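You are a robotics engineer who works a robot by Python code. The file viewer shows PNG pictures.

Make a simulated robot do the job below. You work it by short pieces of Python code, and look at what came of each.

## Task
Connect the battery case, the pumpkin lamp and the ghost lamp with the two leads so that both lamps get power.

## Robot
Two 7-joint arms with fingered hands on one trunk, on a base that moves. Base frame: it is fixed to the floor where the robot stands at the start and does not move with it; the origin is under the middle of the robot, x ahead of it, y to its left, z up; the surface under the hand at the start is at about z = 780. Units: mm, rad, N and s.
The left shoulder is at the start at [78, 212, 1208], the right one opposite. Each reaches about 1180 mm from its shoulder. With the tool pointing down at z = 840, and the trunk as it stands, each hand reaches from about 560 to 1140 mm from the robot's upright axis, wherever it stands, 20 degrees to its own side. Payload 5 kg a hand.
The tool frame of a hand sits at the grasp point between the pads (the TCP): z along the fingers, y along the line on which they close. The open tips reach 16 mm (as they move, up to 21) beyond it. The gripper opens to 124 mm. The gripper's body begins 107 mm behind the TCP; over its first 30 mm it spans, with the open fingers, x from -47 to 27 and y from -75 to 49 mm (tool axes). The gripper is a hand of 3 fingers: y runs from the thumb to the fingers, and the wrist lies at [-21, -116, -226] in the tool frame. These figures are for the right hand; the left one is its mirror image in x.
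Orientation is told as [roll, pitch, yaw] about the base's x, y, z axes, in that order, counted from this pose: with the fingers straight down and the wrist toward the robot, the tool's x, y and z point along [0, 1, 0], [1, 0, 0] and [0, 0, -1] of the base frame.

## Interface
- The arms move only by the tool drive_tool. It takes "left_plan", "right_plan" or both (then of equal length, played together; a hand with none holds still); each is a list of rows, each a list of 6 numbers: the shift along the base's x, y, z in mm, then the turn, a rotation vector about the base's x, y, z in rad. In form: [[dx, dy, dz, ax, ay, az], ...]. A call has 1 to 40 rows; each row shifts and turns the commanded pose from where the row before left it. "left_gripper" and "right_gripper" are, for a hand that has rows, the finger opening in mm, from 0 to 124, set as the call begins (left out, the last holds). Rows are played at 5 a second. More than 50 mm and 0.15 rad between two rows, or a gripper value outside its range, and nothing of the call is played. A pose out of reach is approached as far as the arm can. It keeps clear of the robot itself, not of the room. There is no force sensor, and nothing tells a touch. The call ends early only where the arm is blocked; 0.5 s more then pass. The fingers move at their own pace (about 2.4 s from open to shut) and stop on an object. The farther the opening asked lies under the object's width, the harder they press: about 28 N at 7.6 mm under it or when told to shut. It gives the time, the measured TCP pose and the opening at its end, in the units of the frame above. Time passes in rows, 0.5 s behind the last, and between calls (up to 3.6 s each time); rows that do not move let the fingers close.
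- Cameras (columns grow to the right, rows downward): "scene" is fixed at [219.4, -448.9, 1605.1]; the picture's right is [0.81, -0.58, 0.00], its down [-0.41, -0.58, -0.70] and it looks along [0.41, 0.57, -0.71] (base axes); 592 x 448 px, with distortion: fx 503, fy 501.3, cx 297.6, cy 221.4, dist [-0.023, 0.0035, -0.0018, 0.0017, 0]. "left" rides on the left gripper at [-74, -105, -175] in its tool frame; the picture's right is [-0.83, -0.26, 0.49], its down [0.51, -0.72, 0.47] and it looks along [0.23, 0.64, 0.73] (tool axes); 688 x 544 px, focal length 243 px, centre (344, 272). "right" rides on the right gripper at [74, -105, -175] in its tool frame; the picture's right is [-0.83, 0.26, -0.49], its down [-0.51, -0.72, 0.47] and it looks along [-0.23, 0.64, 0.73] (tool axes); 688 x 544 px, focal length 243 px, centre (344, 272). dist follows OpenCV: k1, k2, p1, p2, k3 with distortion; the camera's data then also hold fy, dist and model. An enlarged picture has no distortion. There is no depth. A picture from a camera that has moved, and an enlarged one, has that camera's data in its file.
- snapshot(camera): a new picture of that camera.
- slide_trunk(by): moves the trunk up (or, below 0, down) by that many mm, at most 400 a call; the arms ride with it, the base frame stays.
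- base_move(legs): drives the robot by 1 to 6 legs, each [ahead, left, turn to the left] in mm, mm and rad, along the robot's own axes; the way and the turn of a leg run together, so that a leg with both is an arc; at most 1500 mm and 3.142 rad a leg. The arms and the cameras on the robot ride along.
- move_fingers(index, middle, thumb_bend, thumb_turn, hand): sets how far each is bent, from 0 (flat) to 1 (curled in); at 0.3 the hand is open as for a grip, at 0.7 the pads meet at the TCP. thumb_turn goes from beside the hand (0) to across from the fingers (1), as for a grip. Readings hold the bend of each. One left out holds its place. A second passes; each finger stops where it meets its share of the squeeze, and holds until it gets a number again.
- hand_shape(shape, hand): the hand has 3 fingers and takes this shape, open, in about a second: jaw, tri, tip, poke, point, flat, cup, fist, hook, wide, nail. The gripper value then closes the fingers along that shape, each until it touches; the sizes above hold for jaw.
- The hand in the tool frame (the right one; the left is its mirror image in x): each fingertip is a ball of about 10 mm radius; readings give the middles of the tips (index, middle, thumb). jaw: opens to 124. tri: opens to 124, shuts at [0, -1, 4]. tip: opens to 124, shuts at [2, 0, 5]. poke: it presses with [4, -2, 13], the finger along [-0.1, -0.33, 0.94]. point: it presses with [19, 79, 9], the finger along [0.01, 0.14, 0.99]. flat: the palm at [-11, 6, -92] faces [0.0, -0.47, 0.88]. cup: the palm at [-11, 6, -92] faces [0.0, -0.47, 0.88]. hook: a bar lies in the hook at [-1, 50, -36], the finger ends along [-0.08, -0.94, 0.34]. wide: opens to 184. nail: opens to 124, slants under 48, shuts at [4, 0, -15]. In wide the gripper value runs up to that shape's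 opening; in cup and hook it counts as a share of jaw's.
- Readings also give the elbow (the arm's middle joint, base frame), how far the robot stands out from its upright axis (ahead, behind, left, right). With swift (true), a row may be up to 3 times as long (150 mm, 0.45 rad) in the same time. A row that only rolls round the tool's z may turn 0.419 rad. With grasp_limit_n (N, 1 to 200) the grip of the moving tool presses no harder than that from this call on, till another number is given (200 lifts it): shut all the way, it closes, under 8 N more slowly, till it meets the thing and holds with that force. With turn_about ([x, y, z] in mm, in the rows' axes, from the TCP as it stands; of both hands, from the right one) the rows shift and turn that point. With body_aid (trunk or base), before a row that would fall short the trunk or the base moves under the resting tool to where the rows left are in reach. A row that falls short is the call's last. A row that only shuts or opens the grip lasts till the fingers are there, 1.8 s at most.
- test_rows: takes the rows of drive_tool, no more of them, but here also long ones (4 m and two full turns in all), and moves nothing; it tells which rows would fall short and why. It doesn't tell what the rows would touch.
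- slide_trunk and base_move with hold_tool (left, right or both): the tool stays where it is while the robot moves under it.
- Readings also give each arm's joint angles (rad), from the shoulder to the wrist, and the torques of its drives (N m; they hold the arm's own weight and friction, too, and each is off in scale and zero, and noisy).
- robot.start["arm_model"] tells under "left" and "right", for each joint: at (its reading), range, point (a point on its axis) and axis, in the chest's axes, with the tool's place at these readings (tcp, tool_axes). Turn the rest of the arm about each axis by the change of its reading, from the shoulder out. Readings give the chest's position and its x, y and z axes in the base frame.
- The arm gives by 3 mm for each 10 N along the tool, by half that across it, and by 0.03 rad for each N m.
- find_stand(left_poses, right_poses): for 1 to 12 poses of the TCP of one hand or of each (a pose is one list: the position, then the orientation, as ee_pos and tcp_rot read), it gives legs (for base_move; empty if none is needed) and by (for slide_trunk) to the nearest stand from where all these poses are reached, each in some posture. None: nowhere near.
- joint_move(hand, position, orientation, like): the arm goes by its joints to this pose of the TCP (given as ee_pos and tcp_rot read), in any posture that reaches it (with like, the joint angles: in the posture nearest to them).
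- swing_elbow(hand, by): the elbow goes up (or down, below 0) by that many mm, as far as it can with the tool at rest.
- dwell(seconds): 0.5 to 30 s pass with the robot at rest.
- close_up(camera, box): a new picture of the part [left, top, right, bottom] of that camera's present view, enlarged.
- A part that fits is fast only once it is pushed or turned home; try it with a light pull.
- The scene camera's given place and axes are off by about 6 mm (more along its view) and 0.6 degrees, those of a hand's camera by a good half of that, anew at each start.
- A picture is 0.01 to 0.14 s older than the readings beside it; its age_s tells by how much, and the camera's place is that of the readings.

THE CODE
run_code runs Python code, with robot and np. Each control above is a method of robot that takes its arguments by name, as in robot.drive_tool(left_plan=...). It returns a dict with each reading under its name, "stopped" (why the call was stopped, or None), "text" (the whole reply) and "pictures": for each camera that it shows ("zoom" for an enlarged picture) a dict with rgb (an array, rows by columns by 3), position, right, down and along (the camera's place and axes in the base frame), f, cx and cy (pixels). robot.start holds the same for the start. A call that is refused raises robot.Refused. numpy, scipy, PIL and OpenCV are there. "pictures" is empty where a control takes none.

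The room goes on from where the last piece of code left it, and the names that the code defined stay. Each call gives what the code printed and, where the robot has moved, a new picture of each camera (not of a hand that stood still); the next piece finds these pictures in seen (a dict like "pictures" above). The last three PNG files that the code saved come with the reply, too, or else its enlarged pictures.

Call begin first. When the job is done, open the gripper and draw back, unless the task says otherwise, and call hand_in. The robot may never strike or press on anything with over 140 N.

Request:
begin()

```text
The code runs in /workdir/runs/start0.
clock: 0.0
left_ee_pos: [792.4, 253.1, 1034.3]
left_tcp_rot: [-0.001, 0.001, 0.0]
left_finger_gap: 123.6
left_shape: jaw
left_bend: [0.3, 0.3, 0.3, 0.97]
left_fingertips: [[-8.8, 70.7, 4.6], [16.4, 71.0, 5.4], [-0.9, -72.1, 1.6]]
left_joint angles: [1.279, 0.148, 0.014, 1.871, 0.159, -1.988, 0.033]
left_joint torques: [55.9, 4.84, 1.34, 7.47, -0.09, 2.19, -0.02]
left_elbow: [430.5, 282.7, 891.3]
right_ee_pos: [690.7, -268.9, 1044.7]
right_tcp_rot: [0.0, 0.0, -0.001]
right_finger_gap: 123.5
right_shape: jaw
right_bend: [0.3, 0.3, 0.3, 0.97]
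right_fingertips: [[9.2, 70.6, 4.0], [-16.1, 72.5, 4.8], [-0.7, -71.4, 1.8]]
right_joint angles: [-0.113, 2.225, 0.55, 2.142, 1.258, -0.822, 1.253]
right_joint torques: [26.15, 15.49, 11.93, -7.48, -1.02, 0.24, 0.2]
right_elbow: [282.4, -579.2, 1438.8]
trunk travel left (down, up): [-403.0, 160.0]
robot x, y, heading: [-2.0, -0.2, -0.001]
stands out: [889.0, 270.0, 356.0, 676.0]
chest position: [60.4, -0.2, 1217.5]
chest axes: [[0.8704, 0.0, -0.4923], [0.0, 1.0, 0.0], [0.4923, 0.0, 0.8704]]
at 0 s; pictures: scene, right, left
```

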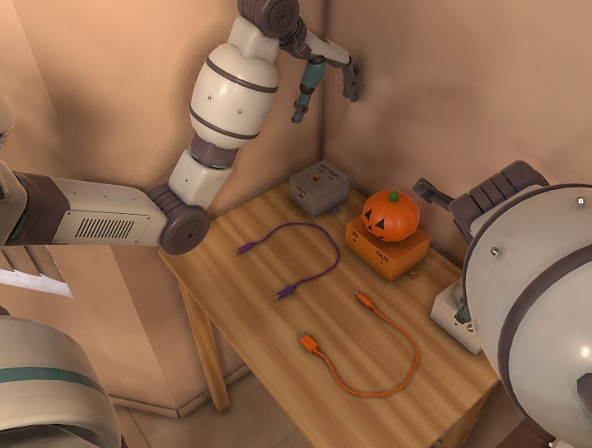

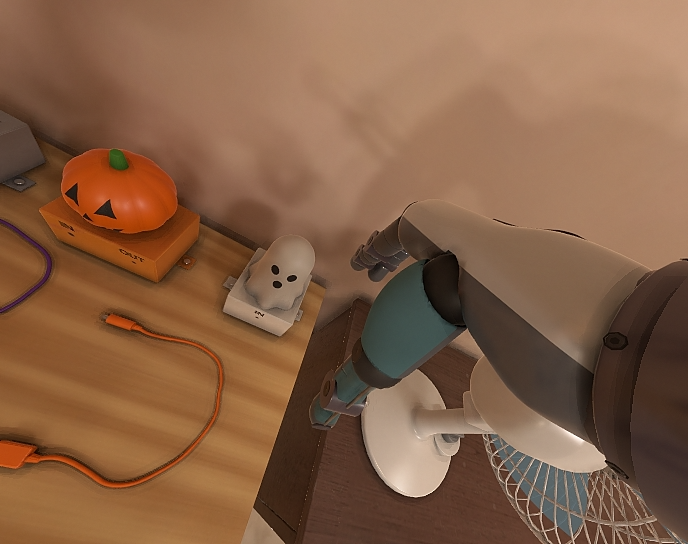

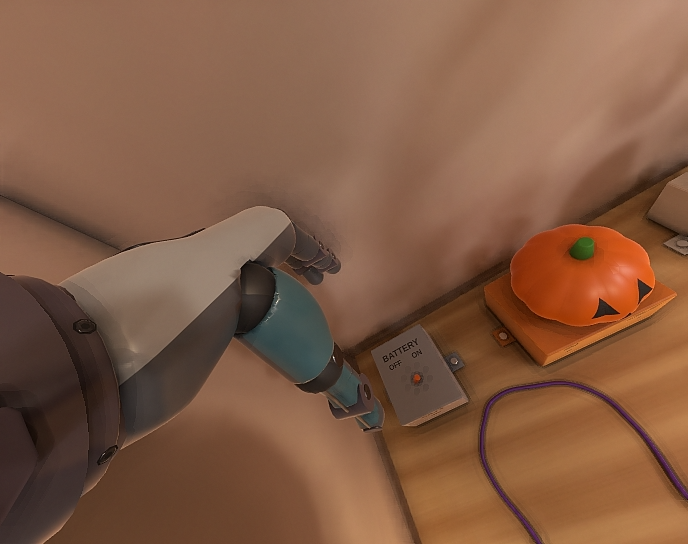

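```python
import numpy as np, cv2
from PIL import Image
print(robot.start.keys())
for k,v in robot.start['pictures'].items():
    print(k,{a:(b if a!='rgb' else b.shape) for a,b in v.items()})
print(robot.start['arm_model'])
r=robot.close_up(camera='scene',box=[270,145,370,235]); Image.fromarray(r['pictures']['zoom']['rgb']).save('a.png'); print(r['text'])
r=robot.close_up(camera='scene',box=[335,185,445,295]); Image.fromarray(r['pictures']['zoom']['rgb']).save('b.png')
r=robot.close_up(camera='scene',box=[220,215,400,365]); Image.fromarray(r['pictures']['zoom']['rgb']).save('c.png')
print({a:(b if a!='rgb' else b.shape) for a,b in r['pictures']['zoom'].items()})
```

```text
dict_keys(['stopped', 'text', 'clock', 'left_ee_pos', 'left_tcp_rot', 'left_finger_gap', 'left_shape', 'left_bend', 'left_fingertips', 'left_joint angles', 'left_joint torques', 'left_elbow', 'right_ee_pos', 'right_tcp_rot', 'right_finger_gap', 'right_shape', 'right_bend', 'right_fingertips', 'right_joint angles', 'right_joint torques', 'right_elbow', 'trunk travel left (down, up)', 'robot x, y, heading', 'stands out', 'chest position', 'chest axes', 'pictures', 'arm_model'])
scene {'position': array([ 219.4, -448.9, 1605.1]), 'right': array([ 0.8119, -0.5839,  0.    ]), 'down': array([-0.4145, -0.5764, -0.7043]), 'along': array([ 0.4112,  0.5718, -0.71  ]), 'f': 503.0, 'cx': 297.6, 'cy': 221.4, 'fy': 501.3, 'dist': array([-0.023 ,  0.0035, -0.0018,  0.0017,  0.    ]), 'model': 'radial', 'age_s': 0.095, 'rgb': (448, 592, 3)}
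right {'position': array([ 583.5, -195.6, 1220.8]), 'right': array([ 0.2628, -0.8296,  0.4926]), 'down': array([-0.7214, -0.5079, -0.4708]), 'along': array([ 0.6407, -0.2316, -0.732 ]), 'f': 242.7, 'cx': 344.0, 'cy': 272.0, 'age_s': 0.073, 'rgb': (544, 688, 3)}
left {'position': array([ 687.8,  178.3, 1208.3]), 'right': array([-0.2608, -0.8307, -0.4919]), 'down': array([-0.7216,  0.5062, -0.4723]), 'along': array([ 0.6413,  0.2318, -0.7314]), 'f': 242.7, 'cx': 344.0, 'cy': 272.0, 'age_s': 0.075, 'rgb': (544, 688, 3)}
{'left': {'at': [1.27863, 0.14835, 0.01379, 1.87064, 0.15917, -1.98741, 0.03334], 'range': [[-1.15192, 2.96706], [-0.40143, 2.56563], [-2.56563, 2.56563], [0.03491, 2.51327], [-2.86234, 2.86234], [-2.00713, 2.00713], [-3.00197, 3.00197]], 'point': [[20.0, 127.9, 0.0], [20.0, 211.7, 0.0], [155.9, 232.9, -40.9], [483.4, 282.9, -101.9], [518.0, 283.8, 39.8], [516.0, 274.6, 339.9], [566.4, 274.6, 318.0]], 'axis': [[0.0, -1.0, 0.0], [0.288, 0.0, 0.9576], [-0.9471, -0.1478, 0.2848], [0.1455, -0.9889, -0.0293], [0.0066, 0.0306, -0.9995], [-0.0133, -0.9994, -0.0307], [-0.917, -0.0001, 0.3989]], 'slides': [False, False, False, False, False, False, False], 'tcp': [727.8, 253.3, 200.6], 'tool_axes': [[-0.0001, 1.0, 0.0001], [0.8704, 0.0, 0.4923], [0.4923, 0.0001, -0.8704]]}, 'right': {'at': [-0.11414, 2.22617, 0.54943, 2.141, 1.25768, -0.8217, 1.25384], 'range': [[-1.15192, 2.96706], [-0.40143, 2.56563], [-2.56563, 2.56563], [0.03491, 2.51327], [-2.86234, 2.86234], [-2.00713, 2.00713], [-3.00197, 3.00197]], 'point': [[20.0, -128.0, 0.0], [20.0, -211.7, 0.0], [30.0, -325.5, 86.9], [85.3, -579.6, 300.9], [205.9, -499.1, 316.5], [420.7, -290.1, 297.8], [471.2, -290.1, 275.9]], 'axis': [[0.0, -1.0, 0.0], [-0.9935, 0.0, 0.1139], [0.0694, -0.7928, 0.6055], [-0.4418, 0.5197,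 0.7312], [0.7155, 0.6958, -0.0623], [0.3788, -0.3115, 0.8715], [0.9171, 0.0, -0.3986]], 'slides': [False, False, False, False, False, False, False], 'tcp': [632.6, -268.8, 158.6], 'tool_axes': [[-0.0001, 1.0, -0.0002], [0.8703, 0.0001, 0.4925], [0.4925, -0.0001, -0.8703]]}}
4.98 times; it has an f, cx and cy of its own
{'position': array([ 219.4, -448.9, 1605.1]), 'right': array([ 0.8119, -0.5839,  0.    ]), 'down': array([-0.4145, -0.5764, -0.7043]), 'along': array([ 0.4112,  0.5718, -0.71  ]), 'f': 1499.0, 'cx': 259.3, 'cy': 19.0, 'age_s': 0.095, 'rgb': (450, 592, 3)}
at 0 s; pictures: a.png, b.png, c.png
```

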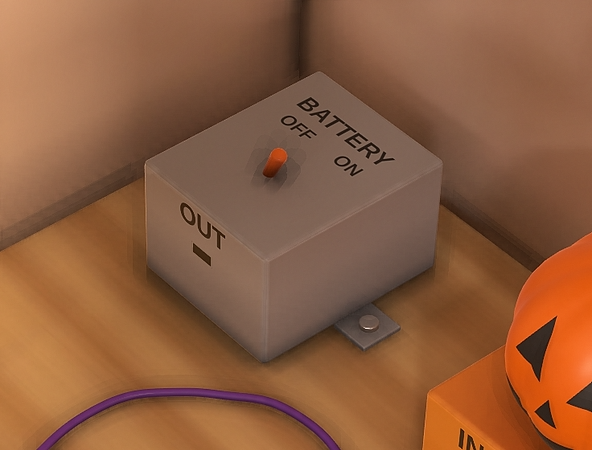

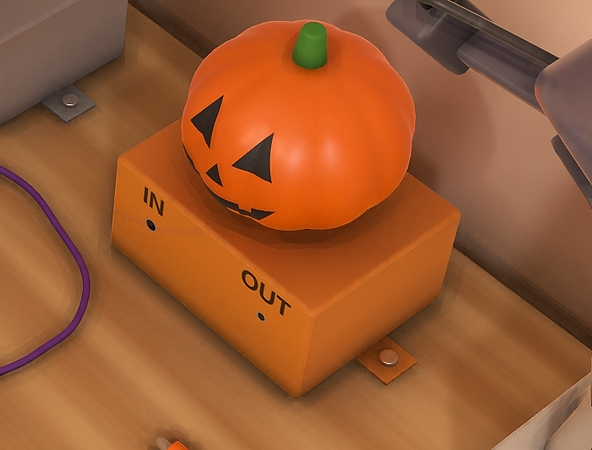

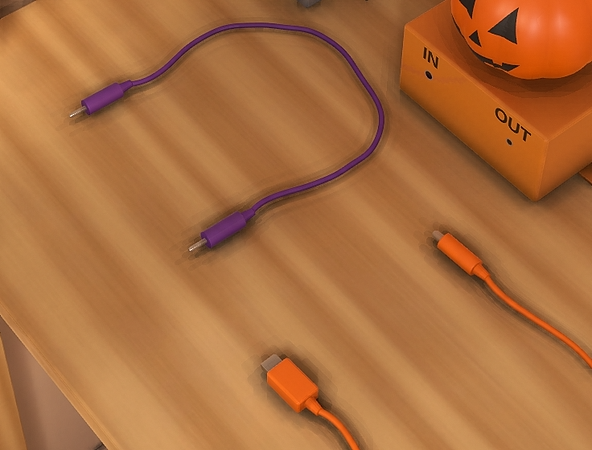

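```python
def zoom(cam,box,name):
    r=robot.close_up(camera=cam,box=box); p=r['pictures']['zoom']; Image.fromarray(p['rgb']).save(name); return p
z1=zoom('left',[360,315,480,435],'a.png')
z2=zoom('right',[205,225,335,345],'b.png')
z3=zoom('right',[30,170,210,340],'c.png')
```

```text
at 0 s; pictures: a.png, b.png, c.png
```

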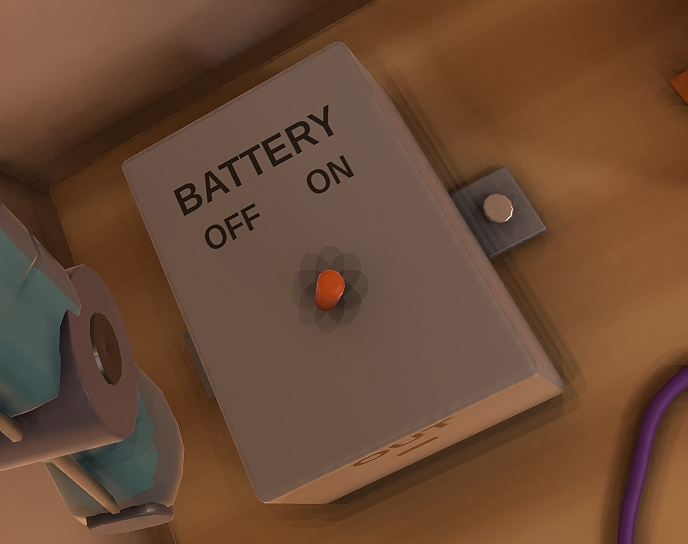

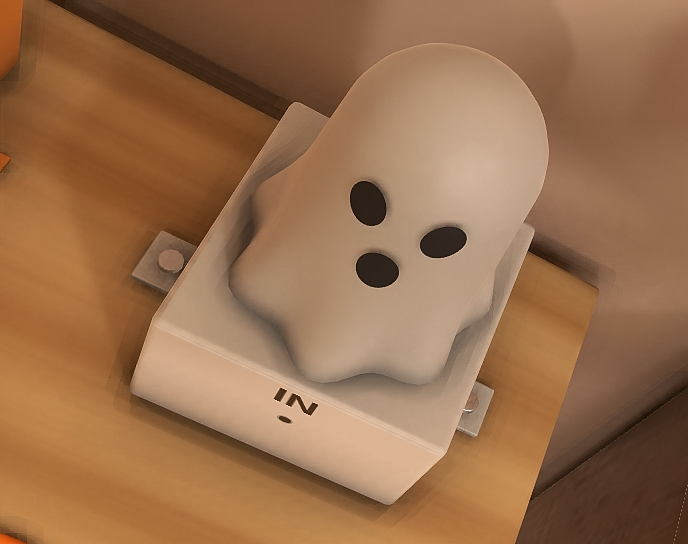

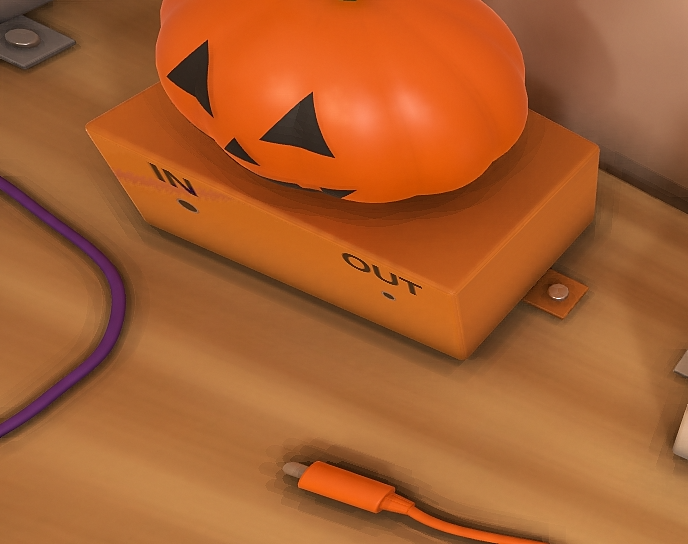

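```python
def ray(p,u,v):
    x=(u-p['cx'])/p['f']; y=(v-p['cy'])/p.get('fy',p['f'])
    if 'dist' in p:
        K=np.array([[p['f'],0,p['cx']],[0,p['fy'],p['cy']],[0,0,1]])
        x,y=cv2.undistortPoints(np.array([[[u,v]]],float),K,np.array(p['dist']))[0,0]
    d=p['along']+x*p['right']+y*p['down']
    return np.array(p['position'],float),d/np.linalg.norm(d)
def tri(*obs):
    A=np.zeros((3,3));b=np.zeros(3);R=[ray(*o) for o in obs]
    for o,d in R:
        M=np.eye(3)-np.outer(d,d);A+=M;b+=M@o
    X=np.linalg.solve(A,b)
    return X,[round(float(np.linalg.norm(np.cross(X-o,d))),2) for o,d in R]
def onz(p,u,v,z):
    o,d=ray(p,u,v);return o+d*(z-o[2])/d[2]
def proj(p,X):
    d=np.array(X)-p['position'];z=d@p['along']
    return np.array([p['cx']+p['f']*(d@p['right'])/z,p['cy']+p.get('fy',p['f'])*(d@p['down'])/z])
np.set_printoptions(precision=2,suppress=True)
sa=zoom('scene',[270,145,370,235],'a.png');sb=zoom('scene',[335,185,445,295],'b.png');sc=zoom('scene',[220,215,400,365],'c.png')
print('bat top corners')
for n,a,b in [('FL',(145,160),(261,502)),('FR',(268,262),(535,370)),('BR',(442,160),(341,42)),('BL',(319,71),(123,165)),('FRbot',(265,362),(564,392)),('screw',(368,322),(498,208)),('usb',(202,256),(420,447)),('tog top',(280,153),(331,283)),('tog base',(270,172),(326,300))]:
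    print(n,*tri((sa,*a),(z1,*b)))
print('pump')
for n,a,b in [('FL',(118,157),(86,125)),('FR',(313,313),(460,293)),('BR',(461,210),(599,147)),('FRbot',(297,398),(465,360)),('screw',(389,357),(558,291)),('IN',(151,225),(187,206)),('OUT',(261,317),(389,296))]:
    print(n,*tri((sb,*a),(z3,*b)))
print('orange barrel tip',tri((sc,435,233),(z3,285,468)), tri((sc,483,272),(z3,392,500)))
for n,uv in [('p1tip',(71,116)),('p1 front',(84,107)),('p1back',(122,89)),('p2tip',(190,251)),('p2 front',(205,242)),('p2back',(243,219)),('usb tip',(268,360)),('usbback',(310,401))]:
    print(n,onz(sc,*uv,785))
print('ghost', onz(z2,131,392,780),onz(z2,392,505,780),onz(z2,170,261,783))
```

```text
bat top corners
FL [726.49 288.76 849.81] [0.66, 0.66]
FR [732.32 203.36 845.66] [1.84, 1.84]
BR [836.82 207.66 850.08] [1.9, 1.9]
BL [831.89 293.39 850.39] [1.22, 1.22]
FRbot [731.76 203.05 783.15] [2.19, 2.19]
screw [785.89 192.9  786.3 ] [1.32, 1.32]
usb [727.74 245.71 820.56] [1.0, 1.0]
tog top [767.62 241.06 866.13] [1.4, 1.4]
tog base [767.45 247.54 850.41] [1.26, 1.26]
pump
FL [734.11  90.32 851.53] [2.32, 2.32]
FR [733.76 -53.81 867.91] [2.48, 2.48]
BR [813.01 -61.89 897.72] [0.11, 0.11]
FRbot [733.24 -53.64 804.56] [1.08, 1.08]
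screw [783.08 -64.6  811.93] [0.62, 0.62]
IN [729.76  56.19 833.28] [2.11, 2.11]
OUT [731.18 -24.39 838.66] [1.58, 1.58]
orange barrel tip (array([661.72, -33.82, 803.75]), [1.16, 1.16]) (array([667.8 , -72.98, 801.19]), [0.22, 0.22])
p1tip [525.9  210.86 785.  ]
p1 front [538.03 212.82 785.  ]
p1back [569.87 211.66 785.  ]
p2tip [529.33  61.37 785.  ]
p2 front [541.62  61.62 785.  ]
p2back [573.43  62.4  785.  ]
usb tip [522.5 -36.8 785. ]
usbback [526.45 -75.34 785.  ]
ghost [ 747.59 -154.04  780.  ] [ 753.74 -262.49  780.  ] [ 801.2  -137.36  783.  ]
at 0 s; pictures: a.png, b.png, c.png
```

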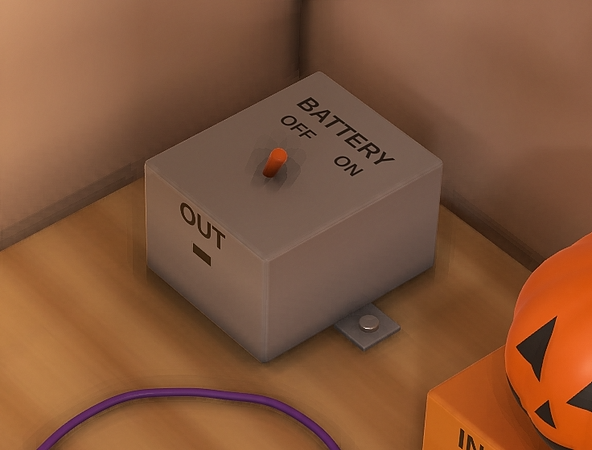

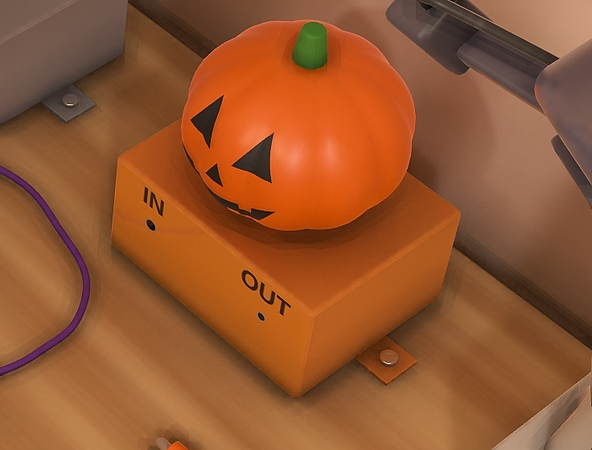

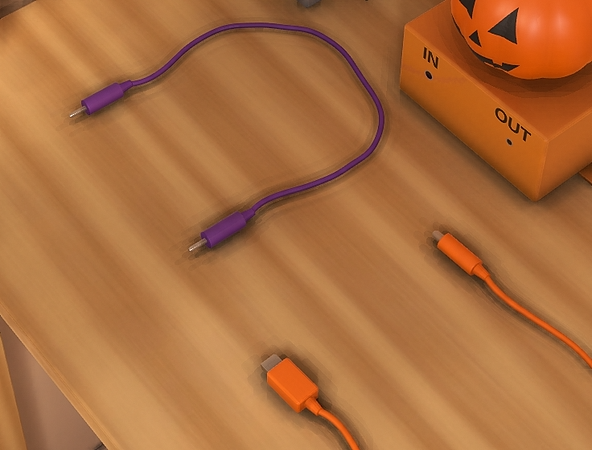

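```python
S0=robot.start['pictures']['scene'];L0=robot.start['pictures']['left'];R0=robot.start['pictures']['right']
for n,uv in [('NL',(160,253)),('near',(310,447)),('leftedge',(290,177)),('rightedge',(499,380)),('rightedge2',(440,440)),('back',(463,270))]:
    print(n,onz(S0,*uv,780))
for n,uv in [('BL',(355,353)),('left',(418,543))]: print('L',n,onz(L0,*uv,780))
for n,uv in [('BR',(324,288)),('right',(238,543)),('back',(200,223))]: print('R',n,onz(R0,*uv,780))
for uv in [(110,403),(183,418),(250,368)]: print('floor',onz(S0,*uv,0))
# wall corner: vertical line
from scipy.optimize import least_squares
def vline(obs):
    def f(q):
        out=[]
        for p,u,v in obs:
            o,d=ray(p,u,v);n=np.array([-d[1],d[0]]);n/=np.linalg.norm(n);out.append((q-o[:2])@n)
        return out
    r=least_squares(f,[800,300]);return r.x,r.fun
print(vline([(S0,324,20),(S0,325,140),(L0,2,195),(L0,110,245)]))
z=zoom('scene',[0,200,300,448],'a.png')
z=zoom('scene',[285,315,345,365],'b.png')
z=zoom('scene',[285,180,320,210],'c.png')
```

```text
NL [396.6  311.61 780.  ]
near [ 414.38 -211.35  780.  ]
leftedge [774.4  355.86 780.  ]
rightedge [ 754.22 -313.54  780.  ]
rightedge2 [ 591.71 -325.61  780.  ]
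back [ 895.72 -106.12  780.  ]
L BL [870.46 348.94 780.  ]
L left [613.63 343.61 780.  ]
R BR [ 896.97 -303.5   780.  ]
R right [ 499.82 -326.21  780.  ]
R back [882.56 -23.32 780.  ]
floor [142.57 514.49   0.  ]
floor [318.16 327.56   0.  ]
floor [590.98 353.09   0.  ]
(array([909.49, 400.04]), array([-6.9 ,  7.88, -0.48, -0.51]))
at 0 s; pictures: a.png, b.png, c.png
```

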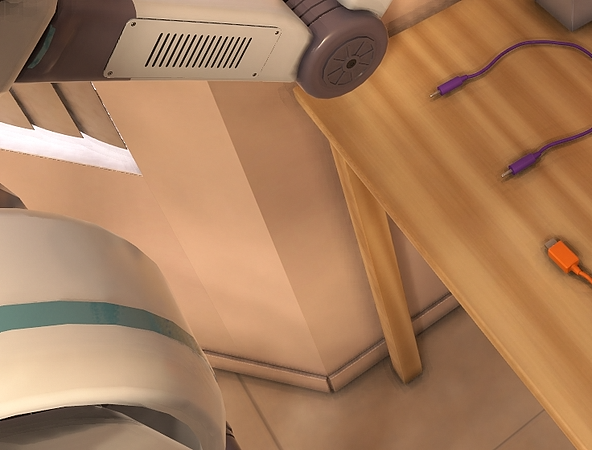

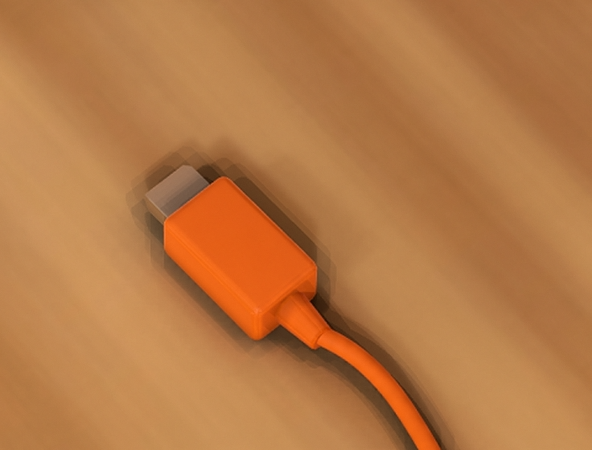

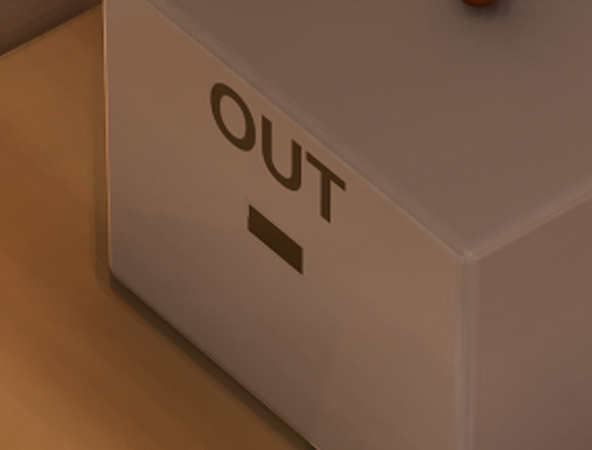

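```python
from scipy.spatial.transform import Rotation as Rot
AM=robot.start['arm_model']
R00=np.array([[0,1,0],[1,0,0],[0,0,-1.]]).T
def Rof(rpy): return Rot.from_euler('xyz',rpy).as_matrix()@R00
def rpyof(R): return Rot.from_matrix(R@R00.T).as_euler('xyz')
st=robot.start
def fk(h,q,s=None,off=np.zeros(3)):
    s=s or st
    m=AM[h];R=np.eye(3);t=np.zeros(3);pts=[]
    for i in range(7):
        p=np.array(m['point'][i]);a=np.array(m['axis'][i]);a=a/np.linalg.norm(a)
        pts.append(R@p+t)
        Ri=Rot.from_rotvec(a*(q[i]-m['at'][i])).as_matrix()
        t=R@(p-Ri@p)+t;R=R@Ri
    C=np.array(s['chest axes']).T;c=np.array(s['chest position'])+off
    tcp=C@(R@np.array(m['tcp'])+t)+c
    Rt=C@R@np.array(m['tool_axes']).T
    return tcp,Rt,np.array([C@p+c for p in pts])
for h in ['left','right']:
    t,R,P=fk(h,st[h+'_joint angles']);print(t,rpyof(R));print(P)
def iks(h,pos,R,off=np.zeros(3),n=30,seed=0):
    rng=np.random.default_rng(seed);lo,hi=np.array(AM[h]['range']).T;out=[]
    def f(q):
        t,Rt,_=fk(h,q,off=off);return np.r_[t-pos,300*Rot.from_matrix(Rt@R.T).as_rotvec()]
    for k in range(n):
        r=least_squares(f,lo+(hi-lo)*rng.uniform(.05,.95,7),bounds=(lo,hi),max_nfev=60)
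        if np.linalg.norm(r.fun)<1: out.append(r.x)
    return out
import time;t0=time.time()
for yaw in [0,1.57,-1.57]:
    for pos in [(524,-55,800),(555,211,800)]:
        print(yaw,pos,robot.find_stand(right_poses=[list(pos)+[0,0,yaw]]))
print(time.time()-t0)
```

```text
[ 792.52  253.   1034.13] [ 0. -0. -0.]
[[  77.81  127.7  1207.65]
 [  77.81  211.5  1207.65]
 [ 176.    232.65 1105.18]
 [ 431.12  282.54  890.94]
 [ 530.91  283.47  997.32]
 [ 676.71  274.34 1259.62]
 [ 709.81  274.33 1215.76]]
[ 688.78 -268.8  1044.76] [ 0. -0.  0.]
[[  77.81 -128.2  1207.65]
 [  77.81 -211.9  1207.65]
 [ 129.13 -325.8  1278.32]
 [ 282.26 -580.15 1437.31]
 [ 394.93 -499.55 1391.73]
 [ 572.72 -290.33 1270.13]
 [ 605.93 -290.28 1226.24]]
0 (524, -55, 800) {'stopped': None, 'text': 'legs: []\nby: 0.0', 'legs': [], 'by': 0.0, 'pictures': {}}
0 (555, 211, 800) {'stopped': None, 'text': 'legs: [[0.0, 75.0, 0.0]]\nby: 0.0', 'legs': [[0.0, 75.0, 0.0]], 'by': 0.0, 'pictures': {}}
1.57 (524, -55, 800) {'stopped': None, 'text': 'legs: []\nby: 0.0', 'legs': [], 'by': 0.0, 'pictures': {}}
1.57 (555, 211, 800) {'stopped': None, 'text': 'legs: []\nby: 0.0', 'legs': [], 'by': 0.0, 'pictures': {}}
-1.57 (524, -55, 800) {'stopped': None, 'text': 'legs: []\nby: 0.0', 'legs': [], 'by': 0.0, 'pictures': {}}
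-1.57 (555, 211, 800) {'stopped': None, 'text': 'legs: [[0.0, 0.0, 0.262]]\nby: 0.0', 'legs': [[0.0, 0.0, 0.262]], 'by': 0.0, 'pictures': {}}
1.777223825454712
at 0 s; pictures: scene
```

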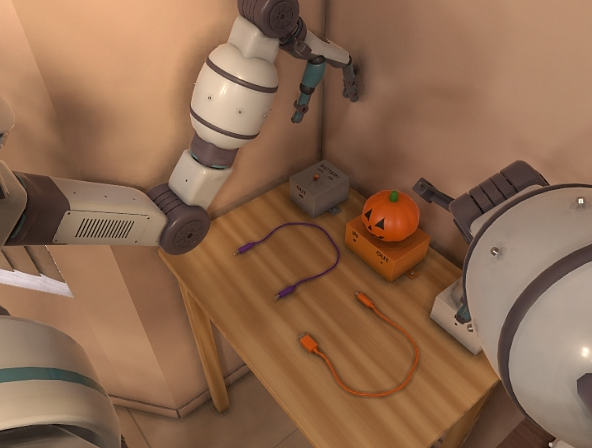

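```python
def upd(r):
    global st
    if 'right_ee_pos' in r: st=r
    if r.get('stopped'): print('STOPPED:',r['stopped'])
    return r
def show(h=None):
    for k in ([h] if h else ['left','right']):
        print(k,np.array(st[k+'_ee_pos']),np.round(st[k+'_tcp_rot'],3).tolist(),'gap',st[k+'_finger_gap'],'elbow',st[k+'_elbow'],'q',st[k+'_joint angles'])
r=upd(robot.base_move(legs=[[-120,0,0]]));print(r['text'])
```

```text
STOPPED: stopped in leg 1: the robot was blocked (the scanner: something stands in an arm's way); the commanded pose is now the measured one
clock: 4.2
left_ee_pos: [723.5, 255.0, 1034.2]
left_tcp_rot: [-0.001, 0.001, 0.001]
left_finger_gap: 123.6
left_shape: jaw
left_bend: [0.3, 0.3, 0.3, 0.97]
left_fingertips: [[-8.8, 70.7, 4.6], [16.4, 71.0, 5.4], [-0.9, -72.1, 1.6]]
left_joint angles: [1.279, 0.148, 0.014, 1.871, 0.159, -1.988, 0.033]
left_joint torques: [56.5, 3.5, 0.42, 7.58, -0.14, 2.37, -0.31]
left_elbow: [361.6, 284.9, 892.1]
right_ee_pos: [618.4, -267.9, 1044.9]
right_tcp_rot: [0.0, 0.0, 0.001]
right_finger_gap: 123.8
right_shape: jaw
right_bend: [0.3, 0.3, 0.3, 0.97]
right_fingertips: [[9.2, 70.6, 4.0], [-16.1, 72.5, 4.8], [-0.7, -71.4, 1.8]]
right_joint angles: [-0.113, 2.227, 0.55, 2.142, 1.258, -0.822, 1.253]
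right_joint torques: [26.17, 15.94, 12.21, -7.42, -1.06, 0.23, 0.24]
right_elbow: [214.3, -580.2, 1434.8]
trunk travel left (down, up): [-403.0, 160.0]
robot x, y, heading: [-69.4, 1.0, 0.004]
stands out: [889.0, 270.0, 356.0, 676.0]
chest position: [-10.1, 0.9, 1217.7]
chest axes: [[0.8704, 0.0014, -0.4923], [-0.0016, 1.0, 0.0], [0.4923, 0.0008, 0.8704]]
stopped in leg 1: the robot was blocked (the scanner: something stands in an arm's way); the commanded pose is now the measured one
at 4 s; pictures: scene, right, left
```

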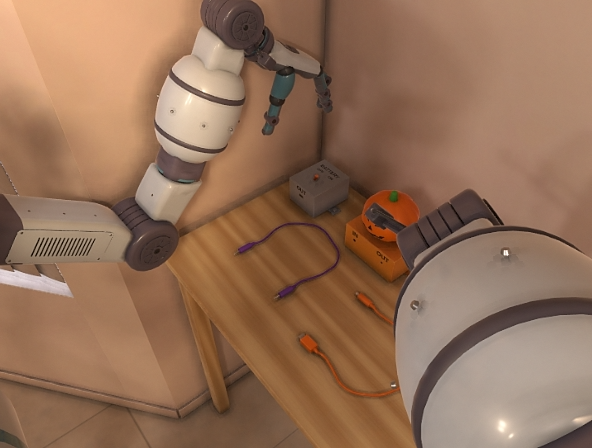

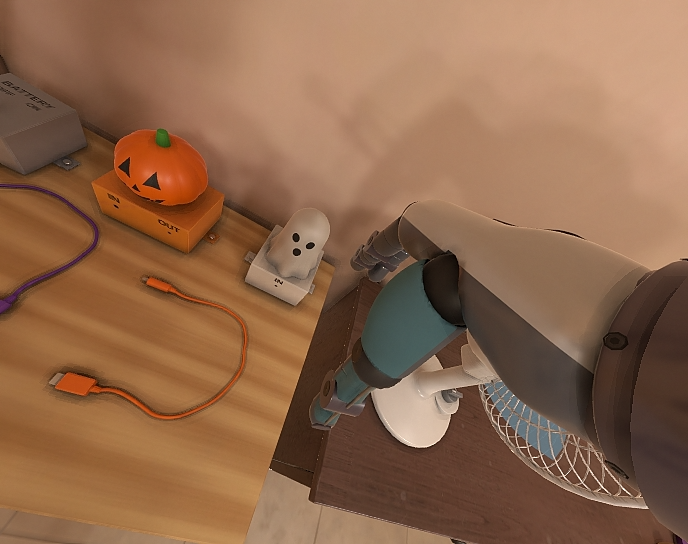

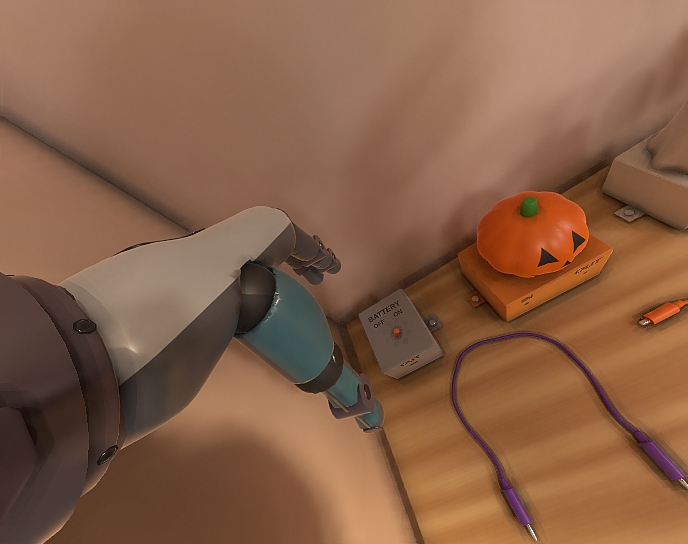

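```python
S1,L1,R1=seen['scene'],seen['left'],seen['right']
print('wall corner',vline([(S0,324,20),(S0,325,140),(L0,2,195),(L0,110,245),(L1,2,117),(L1,190,228)]))
print('L tab',onz(L1,335,325,780),onz(L1,424,543,780))
print('S tab',onz(S1,166,262,780),onz(S1,287,178,780))
print('R tab',onz(R1,334,265,780),onz(R1,247,543,780),onz(R1,1,508,780),onz(R1,180,538,780))
print('side table corner',tri((R0,355,299),(R1,362,277)))
print('fan knob',tri((R0,448,443),(R1,449,397)))
print('fan base bottom',tri((R0,415,497),(R1,421,447)))
print('side tab near',onz(R1,308,501,650))
z=zoom('scene',[60,130,260,330],'a.png')
z=zoom('left',[440,380,688,544],'b.png')
```

```text
wall corner (array([890.57, 378.58]), array([-5.56,  8.83, -2.22, -2.25, -1.75,  2.99]))
L tab [877.76 378.18 780.  ] [542.28 339.85 780.  ]
S tab [396.11 280.37 780.  ] [765.99 357.09 780.  ]
R tab [ 902.11 -302.8   780.  ] [ 432.31 -335.36  780.  ] [413.02 -89.44 780.  ] [ 422.74 -257.31  780.  ]
side table corner (array([ 901.53, -376.33,  797.27]), [0.27, 0.27])
fan knob (array([ 676.66, -555.27,  896.95]), [0.5, 0.5])
fan base bottom (array([ 602.31, -564.29,  824.04]), [1.93, 1.93])
side tab near [ 478.01 -462.34  650.  ]
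at 4 s; pictures: a.png, b.png
```

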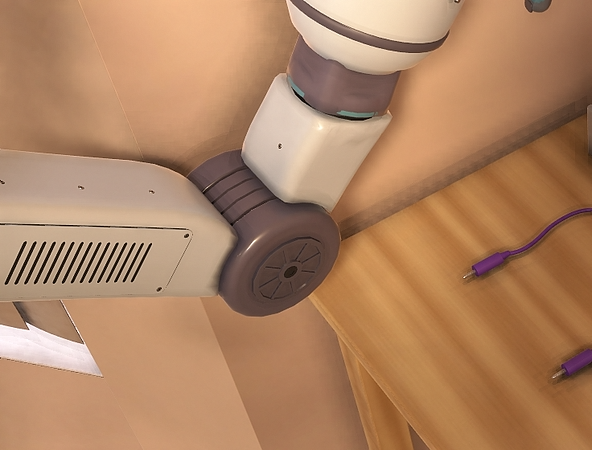

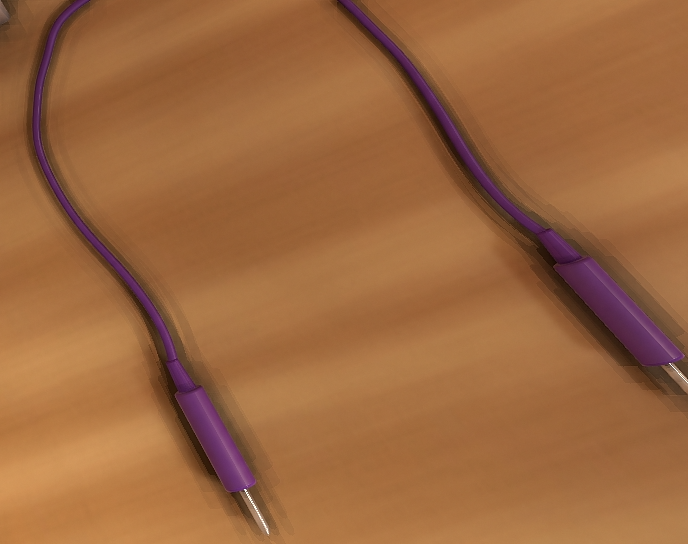

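```python
r=upd(robot.base_move(legs=[[0,-80,0]]));show();print(st['robot x, y, heading'])
if not r['stopped']:
    r=upd(robot.base_move(legs=[[-40,0,0]]));show();print(st['robot x, y, heading'])
```

```text
left [ 722.7  173.5 1034.3] [-0.001, 0.001, 0.001] gap 123.6 elbow [361.0, 203.2, 888.2] q [1.279, 0.148, 0.014, 1.871, 0.159, -1.988, 0.033]
right [ 620.4 -348.1 1045.4] [0.0, 0.0, 0.001] gap 123.8 elbow [212.1, -660.0, 1437.6] q [-0.113, 2.225, 0.55, 2.142, 1.258, -0.822, 1.253]
[-70.1, -80.4, 0.002]
left [ 683.5  174.4 1034.6] [-0.001, 0.001, 0.001] gap 123.5 elbow [319.7, 205.7, 890.9] q [1.278, 0.148, 0.014, 1.871, 0.159, -1.986, 0.033]
right [ 580.  -348.4 1045.4] [0.0, 0.0, 0.001] gap 123.9 elbow [175.7, -664.2, 1437.8] q [-0.113, 2.225, 0.55, 2.142, 1.257, -0.822, 1.255]
[-110.7, -77.4, -0.001]
at 7 s; pictures: scene, right, left
```

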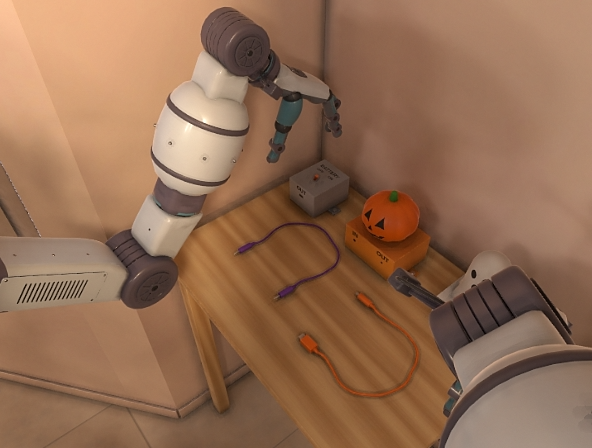

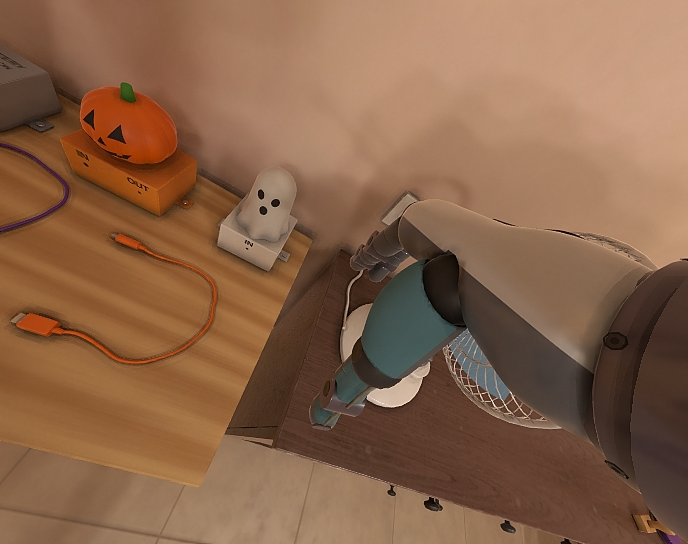

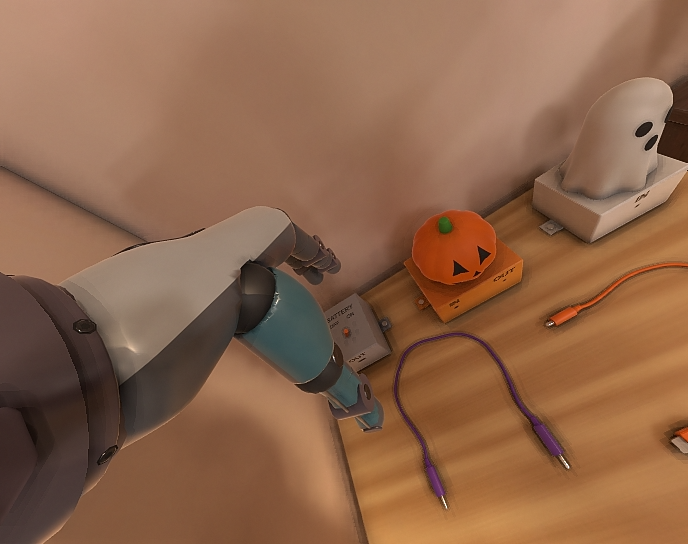

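```python
S2,L2,R2=seen['scene'],seen['left'],seen['right']
obs=[(R2,443,350),(R2,470,400),(R2,520,426),(R2,555,429),(R2,580,234),(R2,640,255),(R1,478,390),(R1,500,445),(R1,550,485),(R1,620,506),(R0,483,435),(R0,505,495),(R0,540,535)]
def f(q):
    return [np.linalg.norm(np.cross(q[:3]-ray(*o)[0],ray(*o)[1]))-q[3] for o in obs]
rr=least_squares(f,[700,-650,1000,150]);print('fan',rr.x,rr.fun)
def pose(h): return np.array(st[h+'_ee_pos'],float),Rof(st[h+'_tcp_rot'])
def rows_for(dp,rv,step=40,ang=0.12):
    n=int(max(1,np.ceil(np.linalg.norm(dp)/step),np.ceil(np.linalg.norm(rv)/ang)))
    return [list(map(float,np.r_[dp,rv]/n))]*n
def delta(h,pos=None,R=None):
    p,Rc=pose(h)
    dp=np.zeros(3) if pos is None else np.array(pos,float)-p
    if R is not None and np.shape(R)==(3,): R=Rof(R)
    rv=np.zeros(3) if R is None else Rot.from_matrix(R@Rc.T).as_rotvec()
    return dp,rv
pics={}
def drive(h,rows,grip=None,**kw):
    a={h+'_plan':rows}
    if grip is not None:a[h+'_gripper']=grip
    r=upd(robot.drive_tool(**a,**kw));pics.update(r.get('pictures',{}));return r
def go(h,pos=None,R=None,step=40,ang=0.12,grip=None,test=True,**kw):
    rows=rows_for(*delta(h,pos,R),step,ang)
    if test:
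        t=robot.test_rows(**{h+'_plan':rows[:40]})
        if 'short' in t['text'] and 'no row' not in t['text'].lower(): print('TEST',t['text'])
    for i in range(0,len(rows),40):
        r=drive(h,rows[i:i+40],grip,**kw)
        if r['stopped']:break
    return r
rows=rows_for(*delta('right',[600,-130,1000],[0,0,0.6]))
print(robot.test_rows(right_plan=rows))
```

```text
fan [ 682.89 -571.49 1084.07  115.7 ] [-3.2   6.04  0.7  -6.09  0.13  1.79  0.46 10.32  6.3  -2.94 -3.92 -2.69
 -6.91]
{'stopped': None, 'text': 'every row is in reach\nright fingertips at the last pose, as now bent (base frame): [[653.0, -82.0, 995.0], [668.0, -102.0, 994.0], [540.0, -170.0, 997.0]]', 'every row is in reach': '', 'right fingertips at the last pose, as now bent (base frame)': [[653.0, -82.0, 995.0], [668.0, -102.0, 994.0], [540.0, -170.0, 997.0]], 'pictures': {}}
at 7 s; pictures: scene
```

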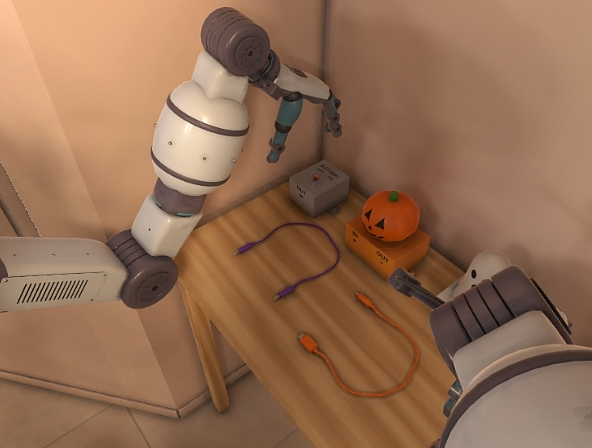

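```python
def go(h,pos=None,R=None,step=40,ang=0.12,grip=None,test=True,**kw):
    rows=rows_for(*delta(h,pos,R),step,ang)
    if test:
        t=robot.test_rows(**{h+'_plan':rows[:40]})
        if 'every row is in reach' not in t['text']: raise Exception(t['text'])
    for i in range(0,len(rows),40):
        r=drive(h,rows[i:i+40],grip,**kw)
        if r['stopped']:break
    return r
go('right',[600,-130,1000],[0,0,0.6]);show('right')
r=upd(robot.hand_shape(shape='nail',hand='right'));print(r['right_fingertips'],r['right_bend'],r['right_finger_gap'])
for g in [48,30,20,10,0]:
    r=drive('right',[[0]*6]*3,g);print(g,r['right_fingertips'],r['right_bend'],r['right_finger_gap'])
r=drive('right',[[0]*6]*3,22)
```

```text
right [ 600.3 -129.9  998.9] [-0.004, -0.003, 0.603] gap 123.9 elbow [317.3, -575.4, 1378.9] q [-0.539, 2.447, 0.969, 2.011, 1.316, -0.686, 0.864]
[[0.8, 69.1, 2.4], [-12.8, -3.4, -55.0], [-0.7, -71.4, 1.8]] [0.31, 0.92, 0.3, 0.97] 116.0
48 [[3.1, 33.6, -15.2], [-11.8, -3.9, -57.4], [2.4, -33.4, -15.5]] [0.64, 0.93, 0.44, 1.0] 48.2
30 [[3.6, 23.9, -14.6], [-11.8, -3.9, -57.4], [2.1, -26.5, -16.3]] [0.71, 0.93, 0.5, 1.0] 30.3
20 [[4.6, 18.5, -14.1], [-11.8, -3.9, -57.4], [3.5, -20.3, -15.2]] [0.72, 0.93, 0.5, 1.0] 17.8
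10 [[5.2, 15.2, -13.7], [-13.1, -4.4, -55.6], [3.0, -16.8, -15.6]] [0.74, 0.93, 0.5, 1.0] 9.4
0 [[6.4, 4.3, -14.6], [-12.7, -3.5, -65.7], [2.4, -7.2, -16.6]] [0.76, 0.97, 0.56, 1.0] 0.0
at 20 s; pictures: scene, right
```

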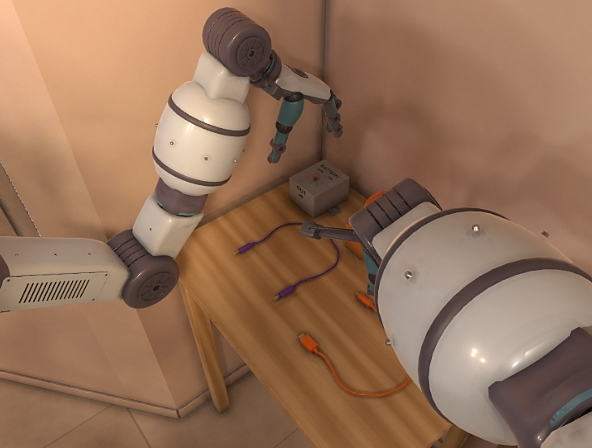

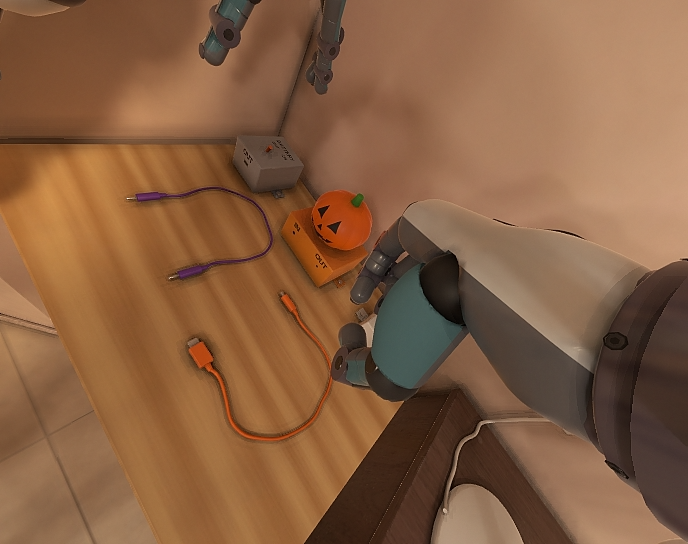

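```python
def snap(cam):
    p=robot.snapshot(camera=cam)['pictures'][cam];pics[cam]=p;return p
def zat(cam,X,half,name=None,p=None):
    p=p or snap(cam);u,v=proj(p,X);H,W=p['rgb'].shape[:2]
    hv=half*H/W
    u=np.clip(u,half,W-half);v=np.clip(v,hv,H-hv)
    r=robot.close_up(camera=cam,box=[int(u-half),int(v-hv),int(u+half),int(v+hv)]);z=r['pictures']['zoom']
    if name:Image.fromarray(z['rgb']).save(name)
    return z
R3=snap('right');L3=snap('left')
print(proj(L3,[600,-130,1000]))
z=zoom('right',[300,250,450,410],'a.png')
z=zoom('right',[165,280,325,400],'b.png')
z=zoom('right',[110,170,250,290],'c.png')
```

```text
[968.61 197.23]
at 20 s; pictures: a.png, b.png, c.png
```

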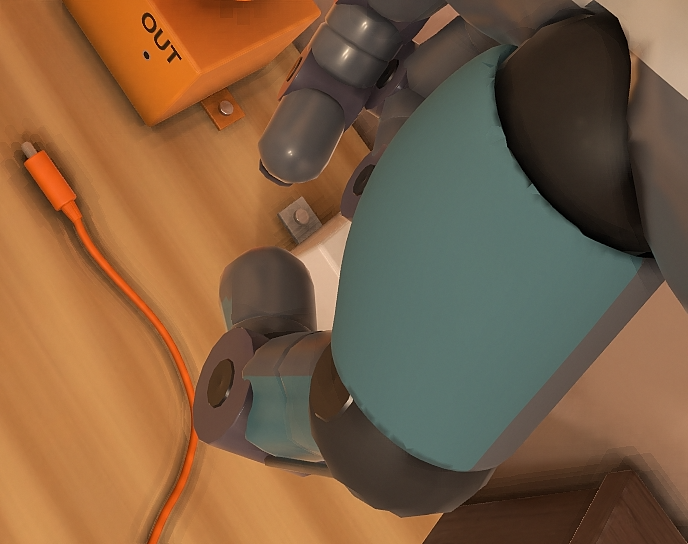

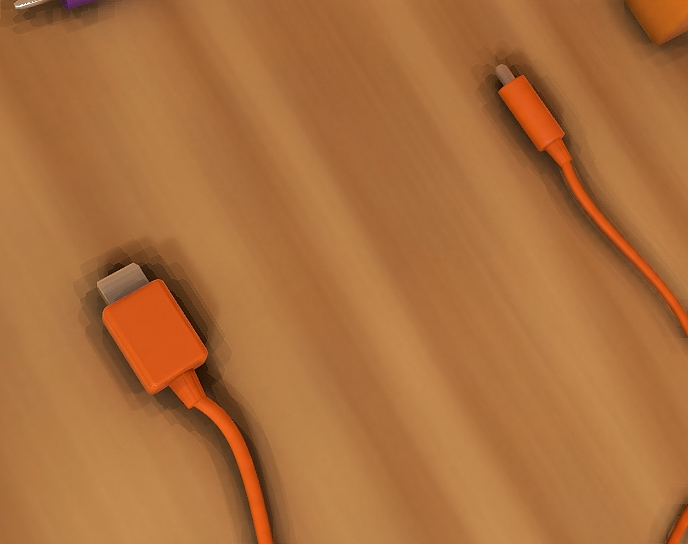

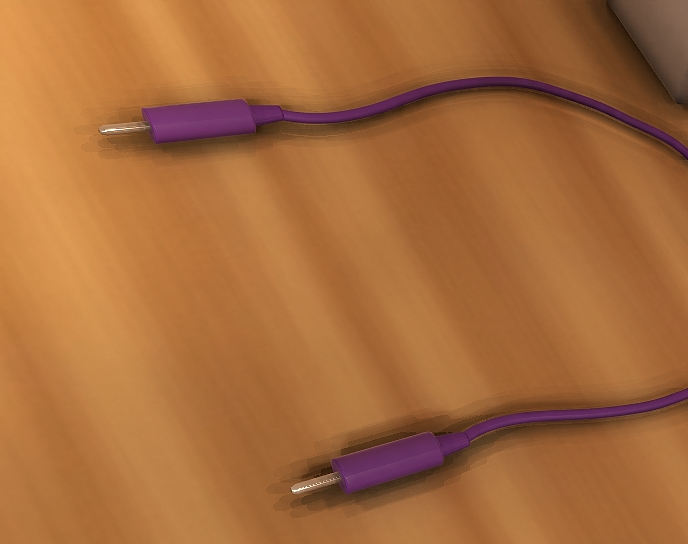

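```python
zr_o=zoom('right',[165,280,325,400],'x.png');zr_p=zoom('right',[110,170,250,290],'x.png')
zl_p=zoom('left',[410,385,590,527],'a.png')
zl_o=zoom('left',[520,280,688,470],'b.png')
import os;os.remove('x.png')
```

```text
at 20 s; pictures: a.png, b.png
```

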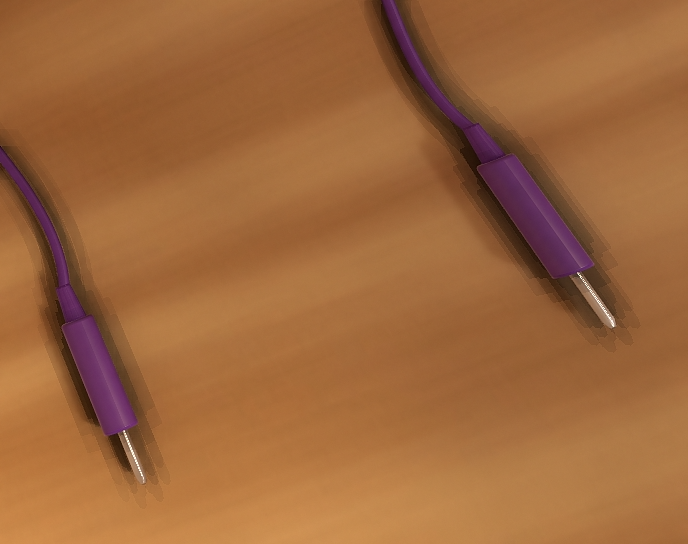

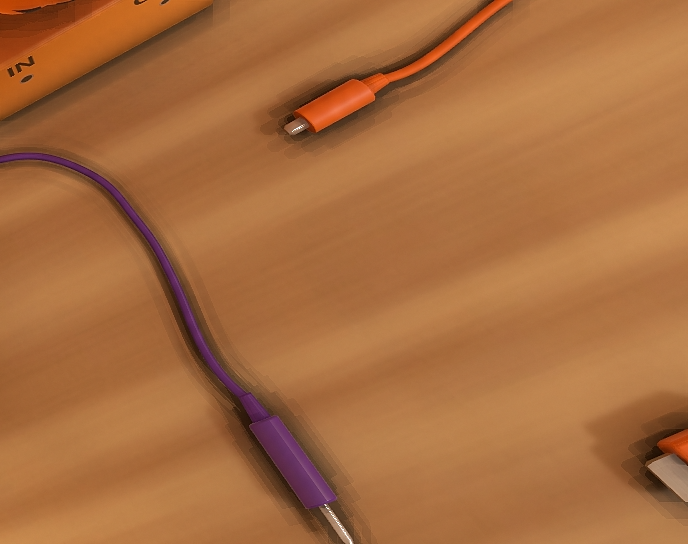

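```python
for n,a,b in [('p1 tip',(143,483),(99,131)),('p1 front',(122,429),(149,125)),('p1 back',(76,320),(252,116)),('p1 relief',(64,286),(282,113)),('p2 tip',(614,326),(291,490)),('p2 front',(573,272),(338,477)),('p2 back',(495,160),(439,448)),('p2 relief',(471,127),(468,438))]:
    print(n,*tri((zl_p,*a),(zr_p,*b)))
for n,a,b in [('o tip',(286,130),(501,66)),('o front',(304,121),(511,84)),('o back',(366,91),(553,142)),('o relief',(385,79),(565,162))]:
    print(n,*tri((zl_o,*a),(zr_o,*b)))
print(zl_p['f'],zr_p['f'],zr_o['f'])
for uv in [(97,283),(136,263),(104,307),(162,279),(208,355),(153,391),(198,402)]: print(uv,onz(zr_o,*uv,790))
```

```text
p1 tip [523.16 216.26 779.72] [0.58, 0.58]
p1 front [536.89 215.66 781.38] [0.7, 0.7]
p1 back [567.21 216.54 780.96] [1.28, 1.28]
p1 relief [576.85 215.97 781.71] [1.04, 1.04]
p2 tip [526.66  65.74 779.11] [0.95, 0.95]
p2 front [540.13  66.43 777.88] [1.19, 1.19]
p2 back [570.87  66.48 779.02] [1.81, 1.81]
p2 relief [580.63  66.87 779.72] [1.82, 1.82]
o tip [670.53 -20.88 779.42] [2.26, 2.26]
o front [670.75 -29.78 779.11] [1.98, 1.98]
o back [672.22 -59.64 780.63] [2.9, 2.9]
o relief [673.31 -69.47 779.79] [2.35, 2.35]
927.7 1100.3 1043.7
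(97, 283) [513.23 -38.26 790.  ]
(136, 263) [524.63 -37.52 790.  ]
(104, 307) [512.17 -46.08 790.  ]
(162, 279) [528.97 -45.76 790.  ]
(208, 355) [530.94 -74.17 790.  ]
(153, 391) [514.05 -76.14 790.  ]
(198, 402) [523.09 -85.65 790.  ]
at 20 s; pictures: none, as the robot has not moved
```

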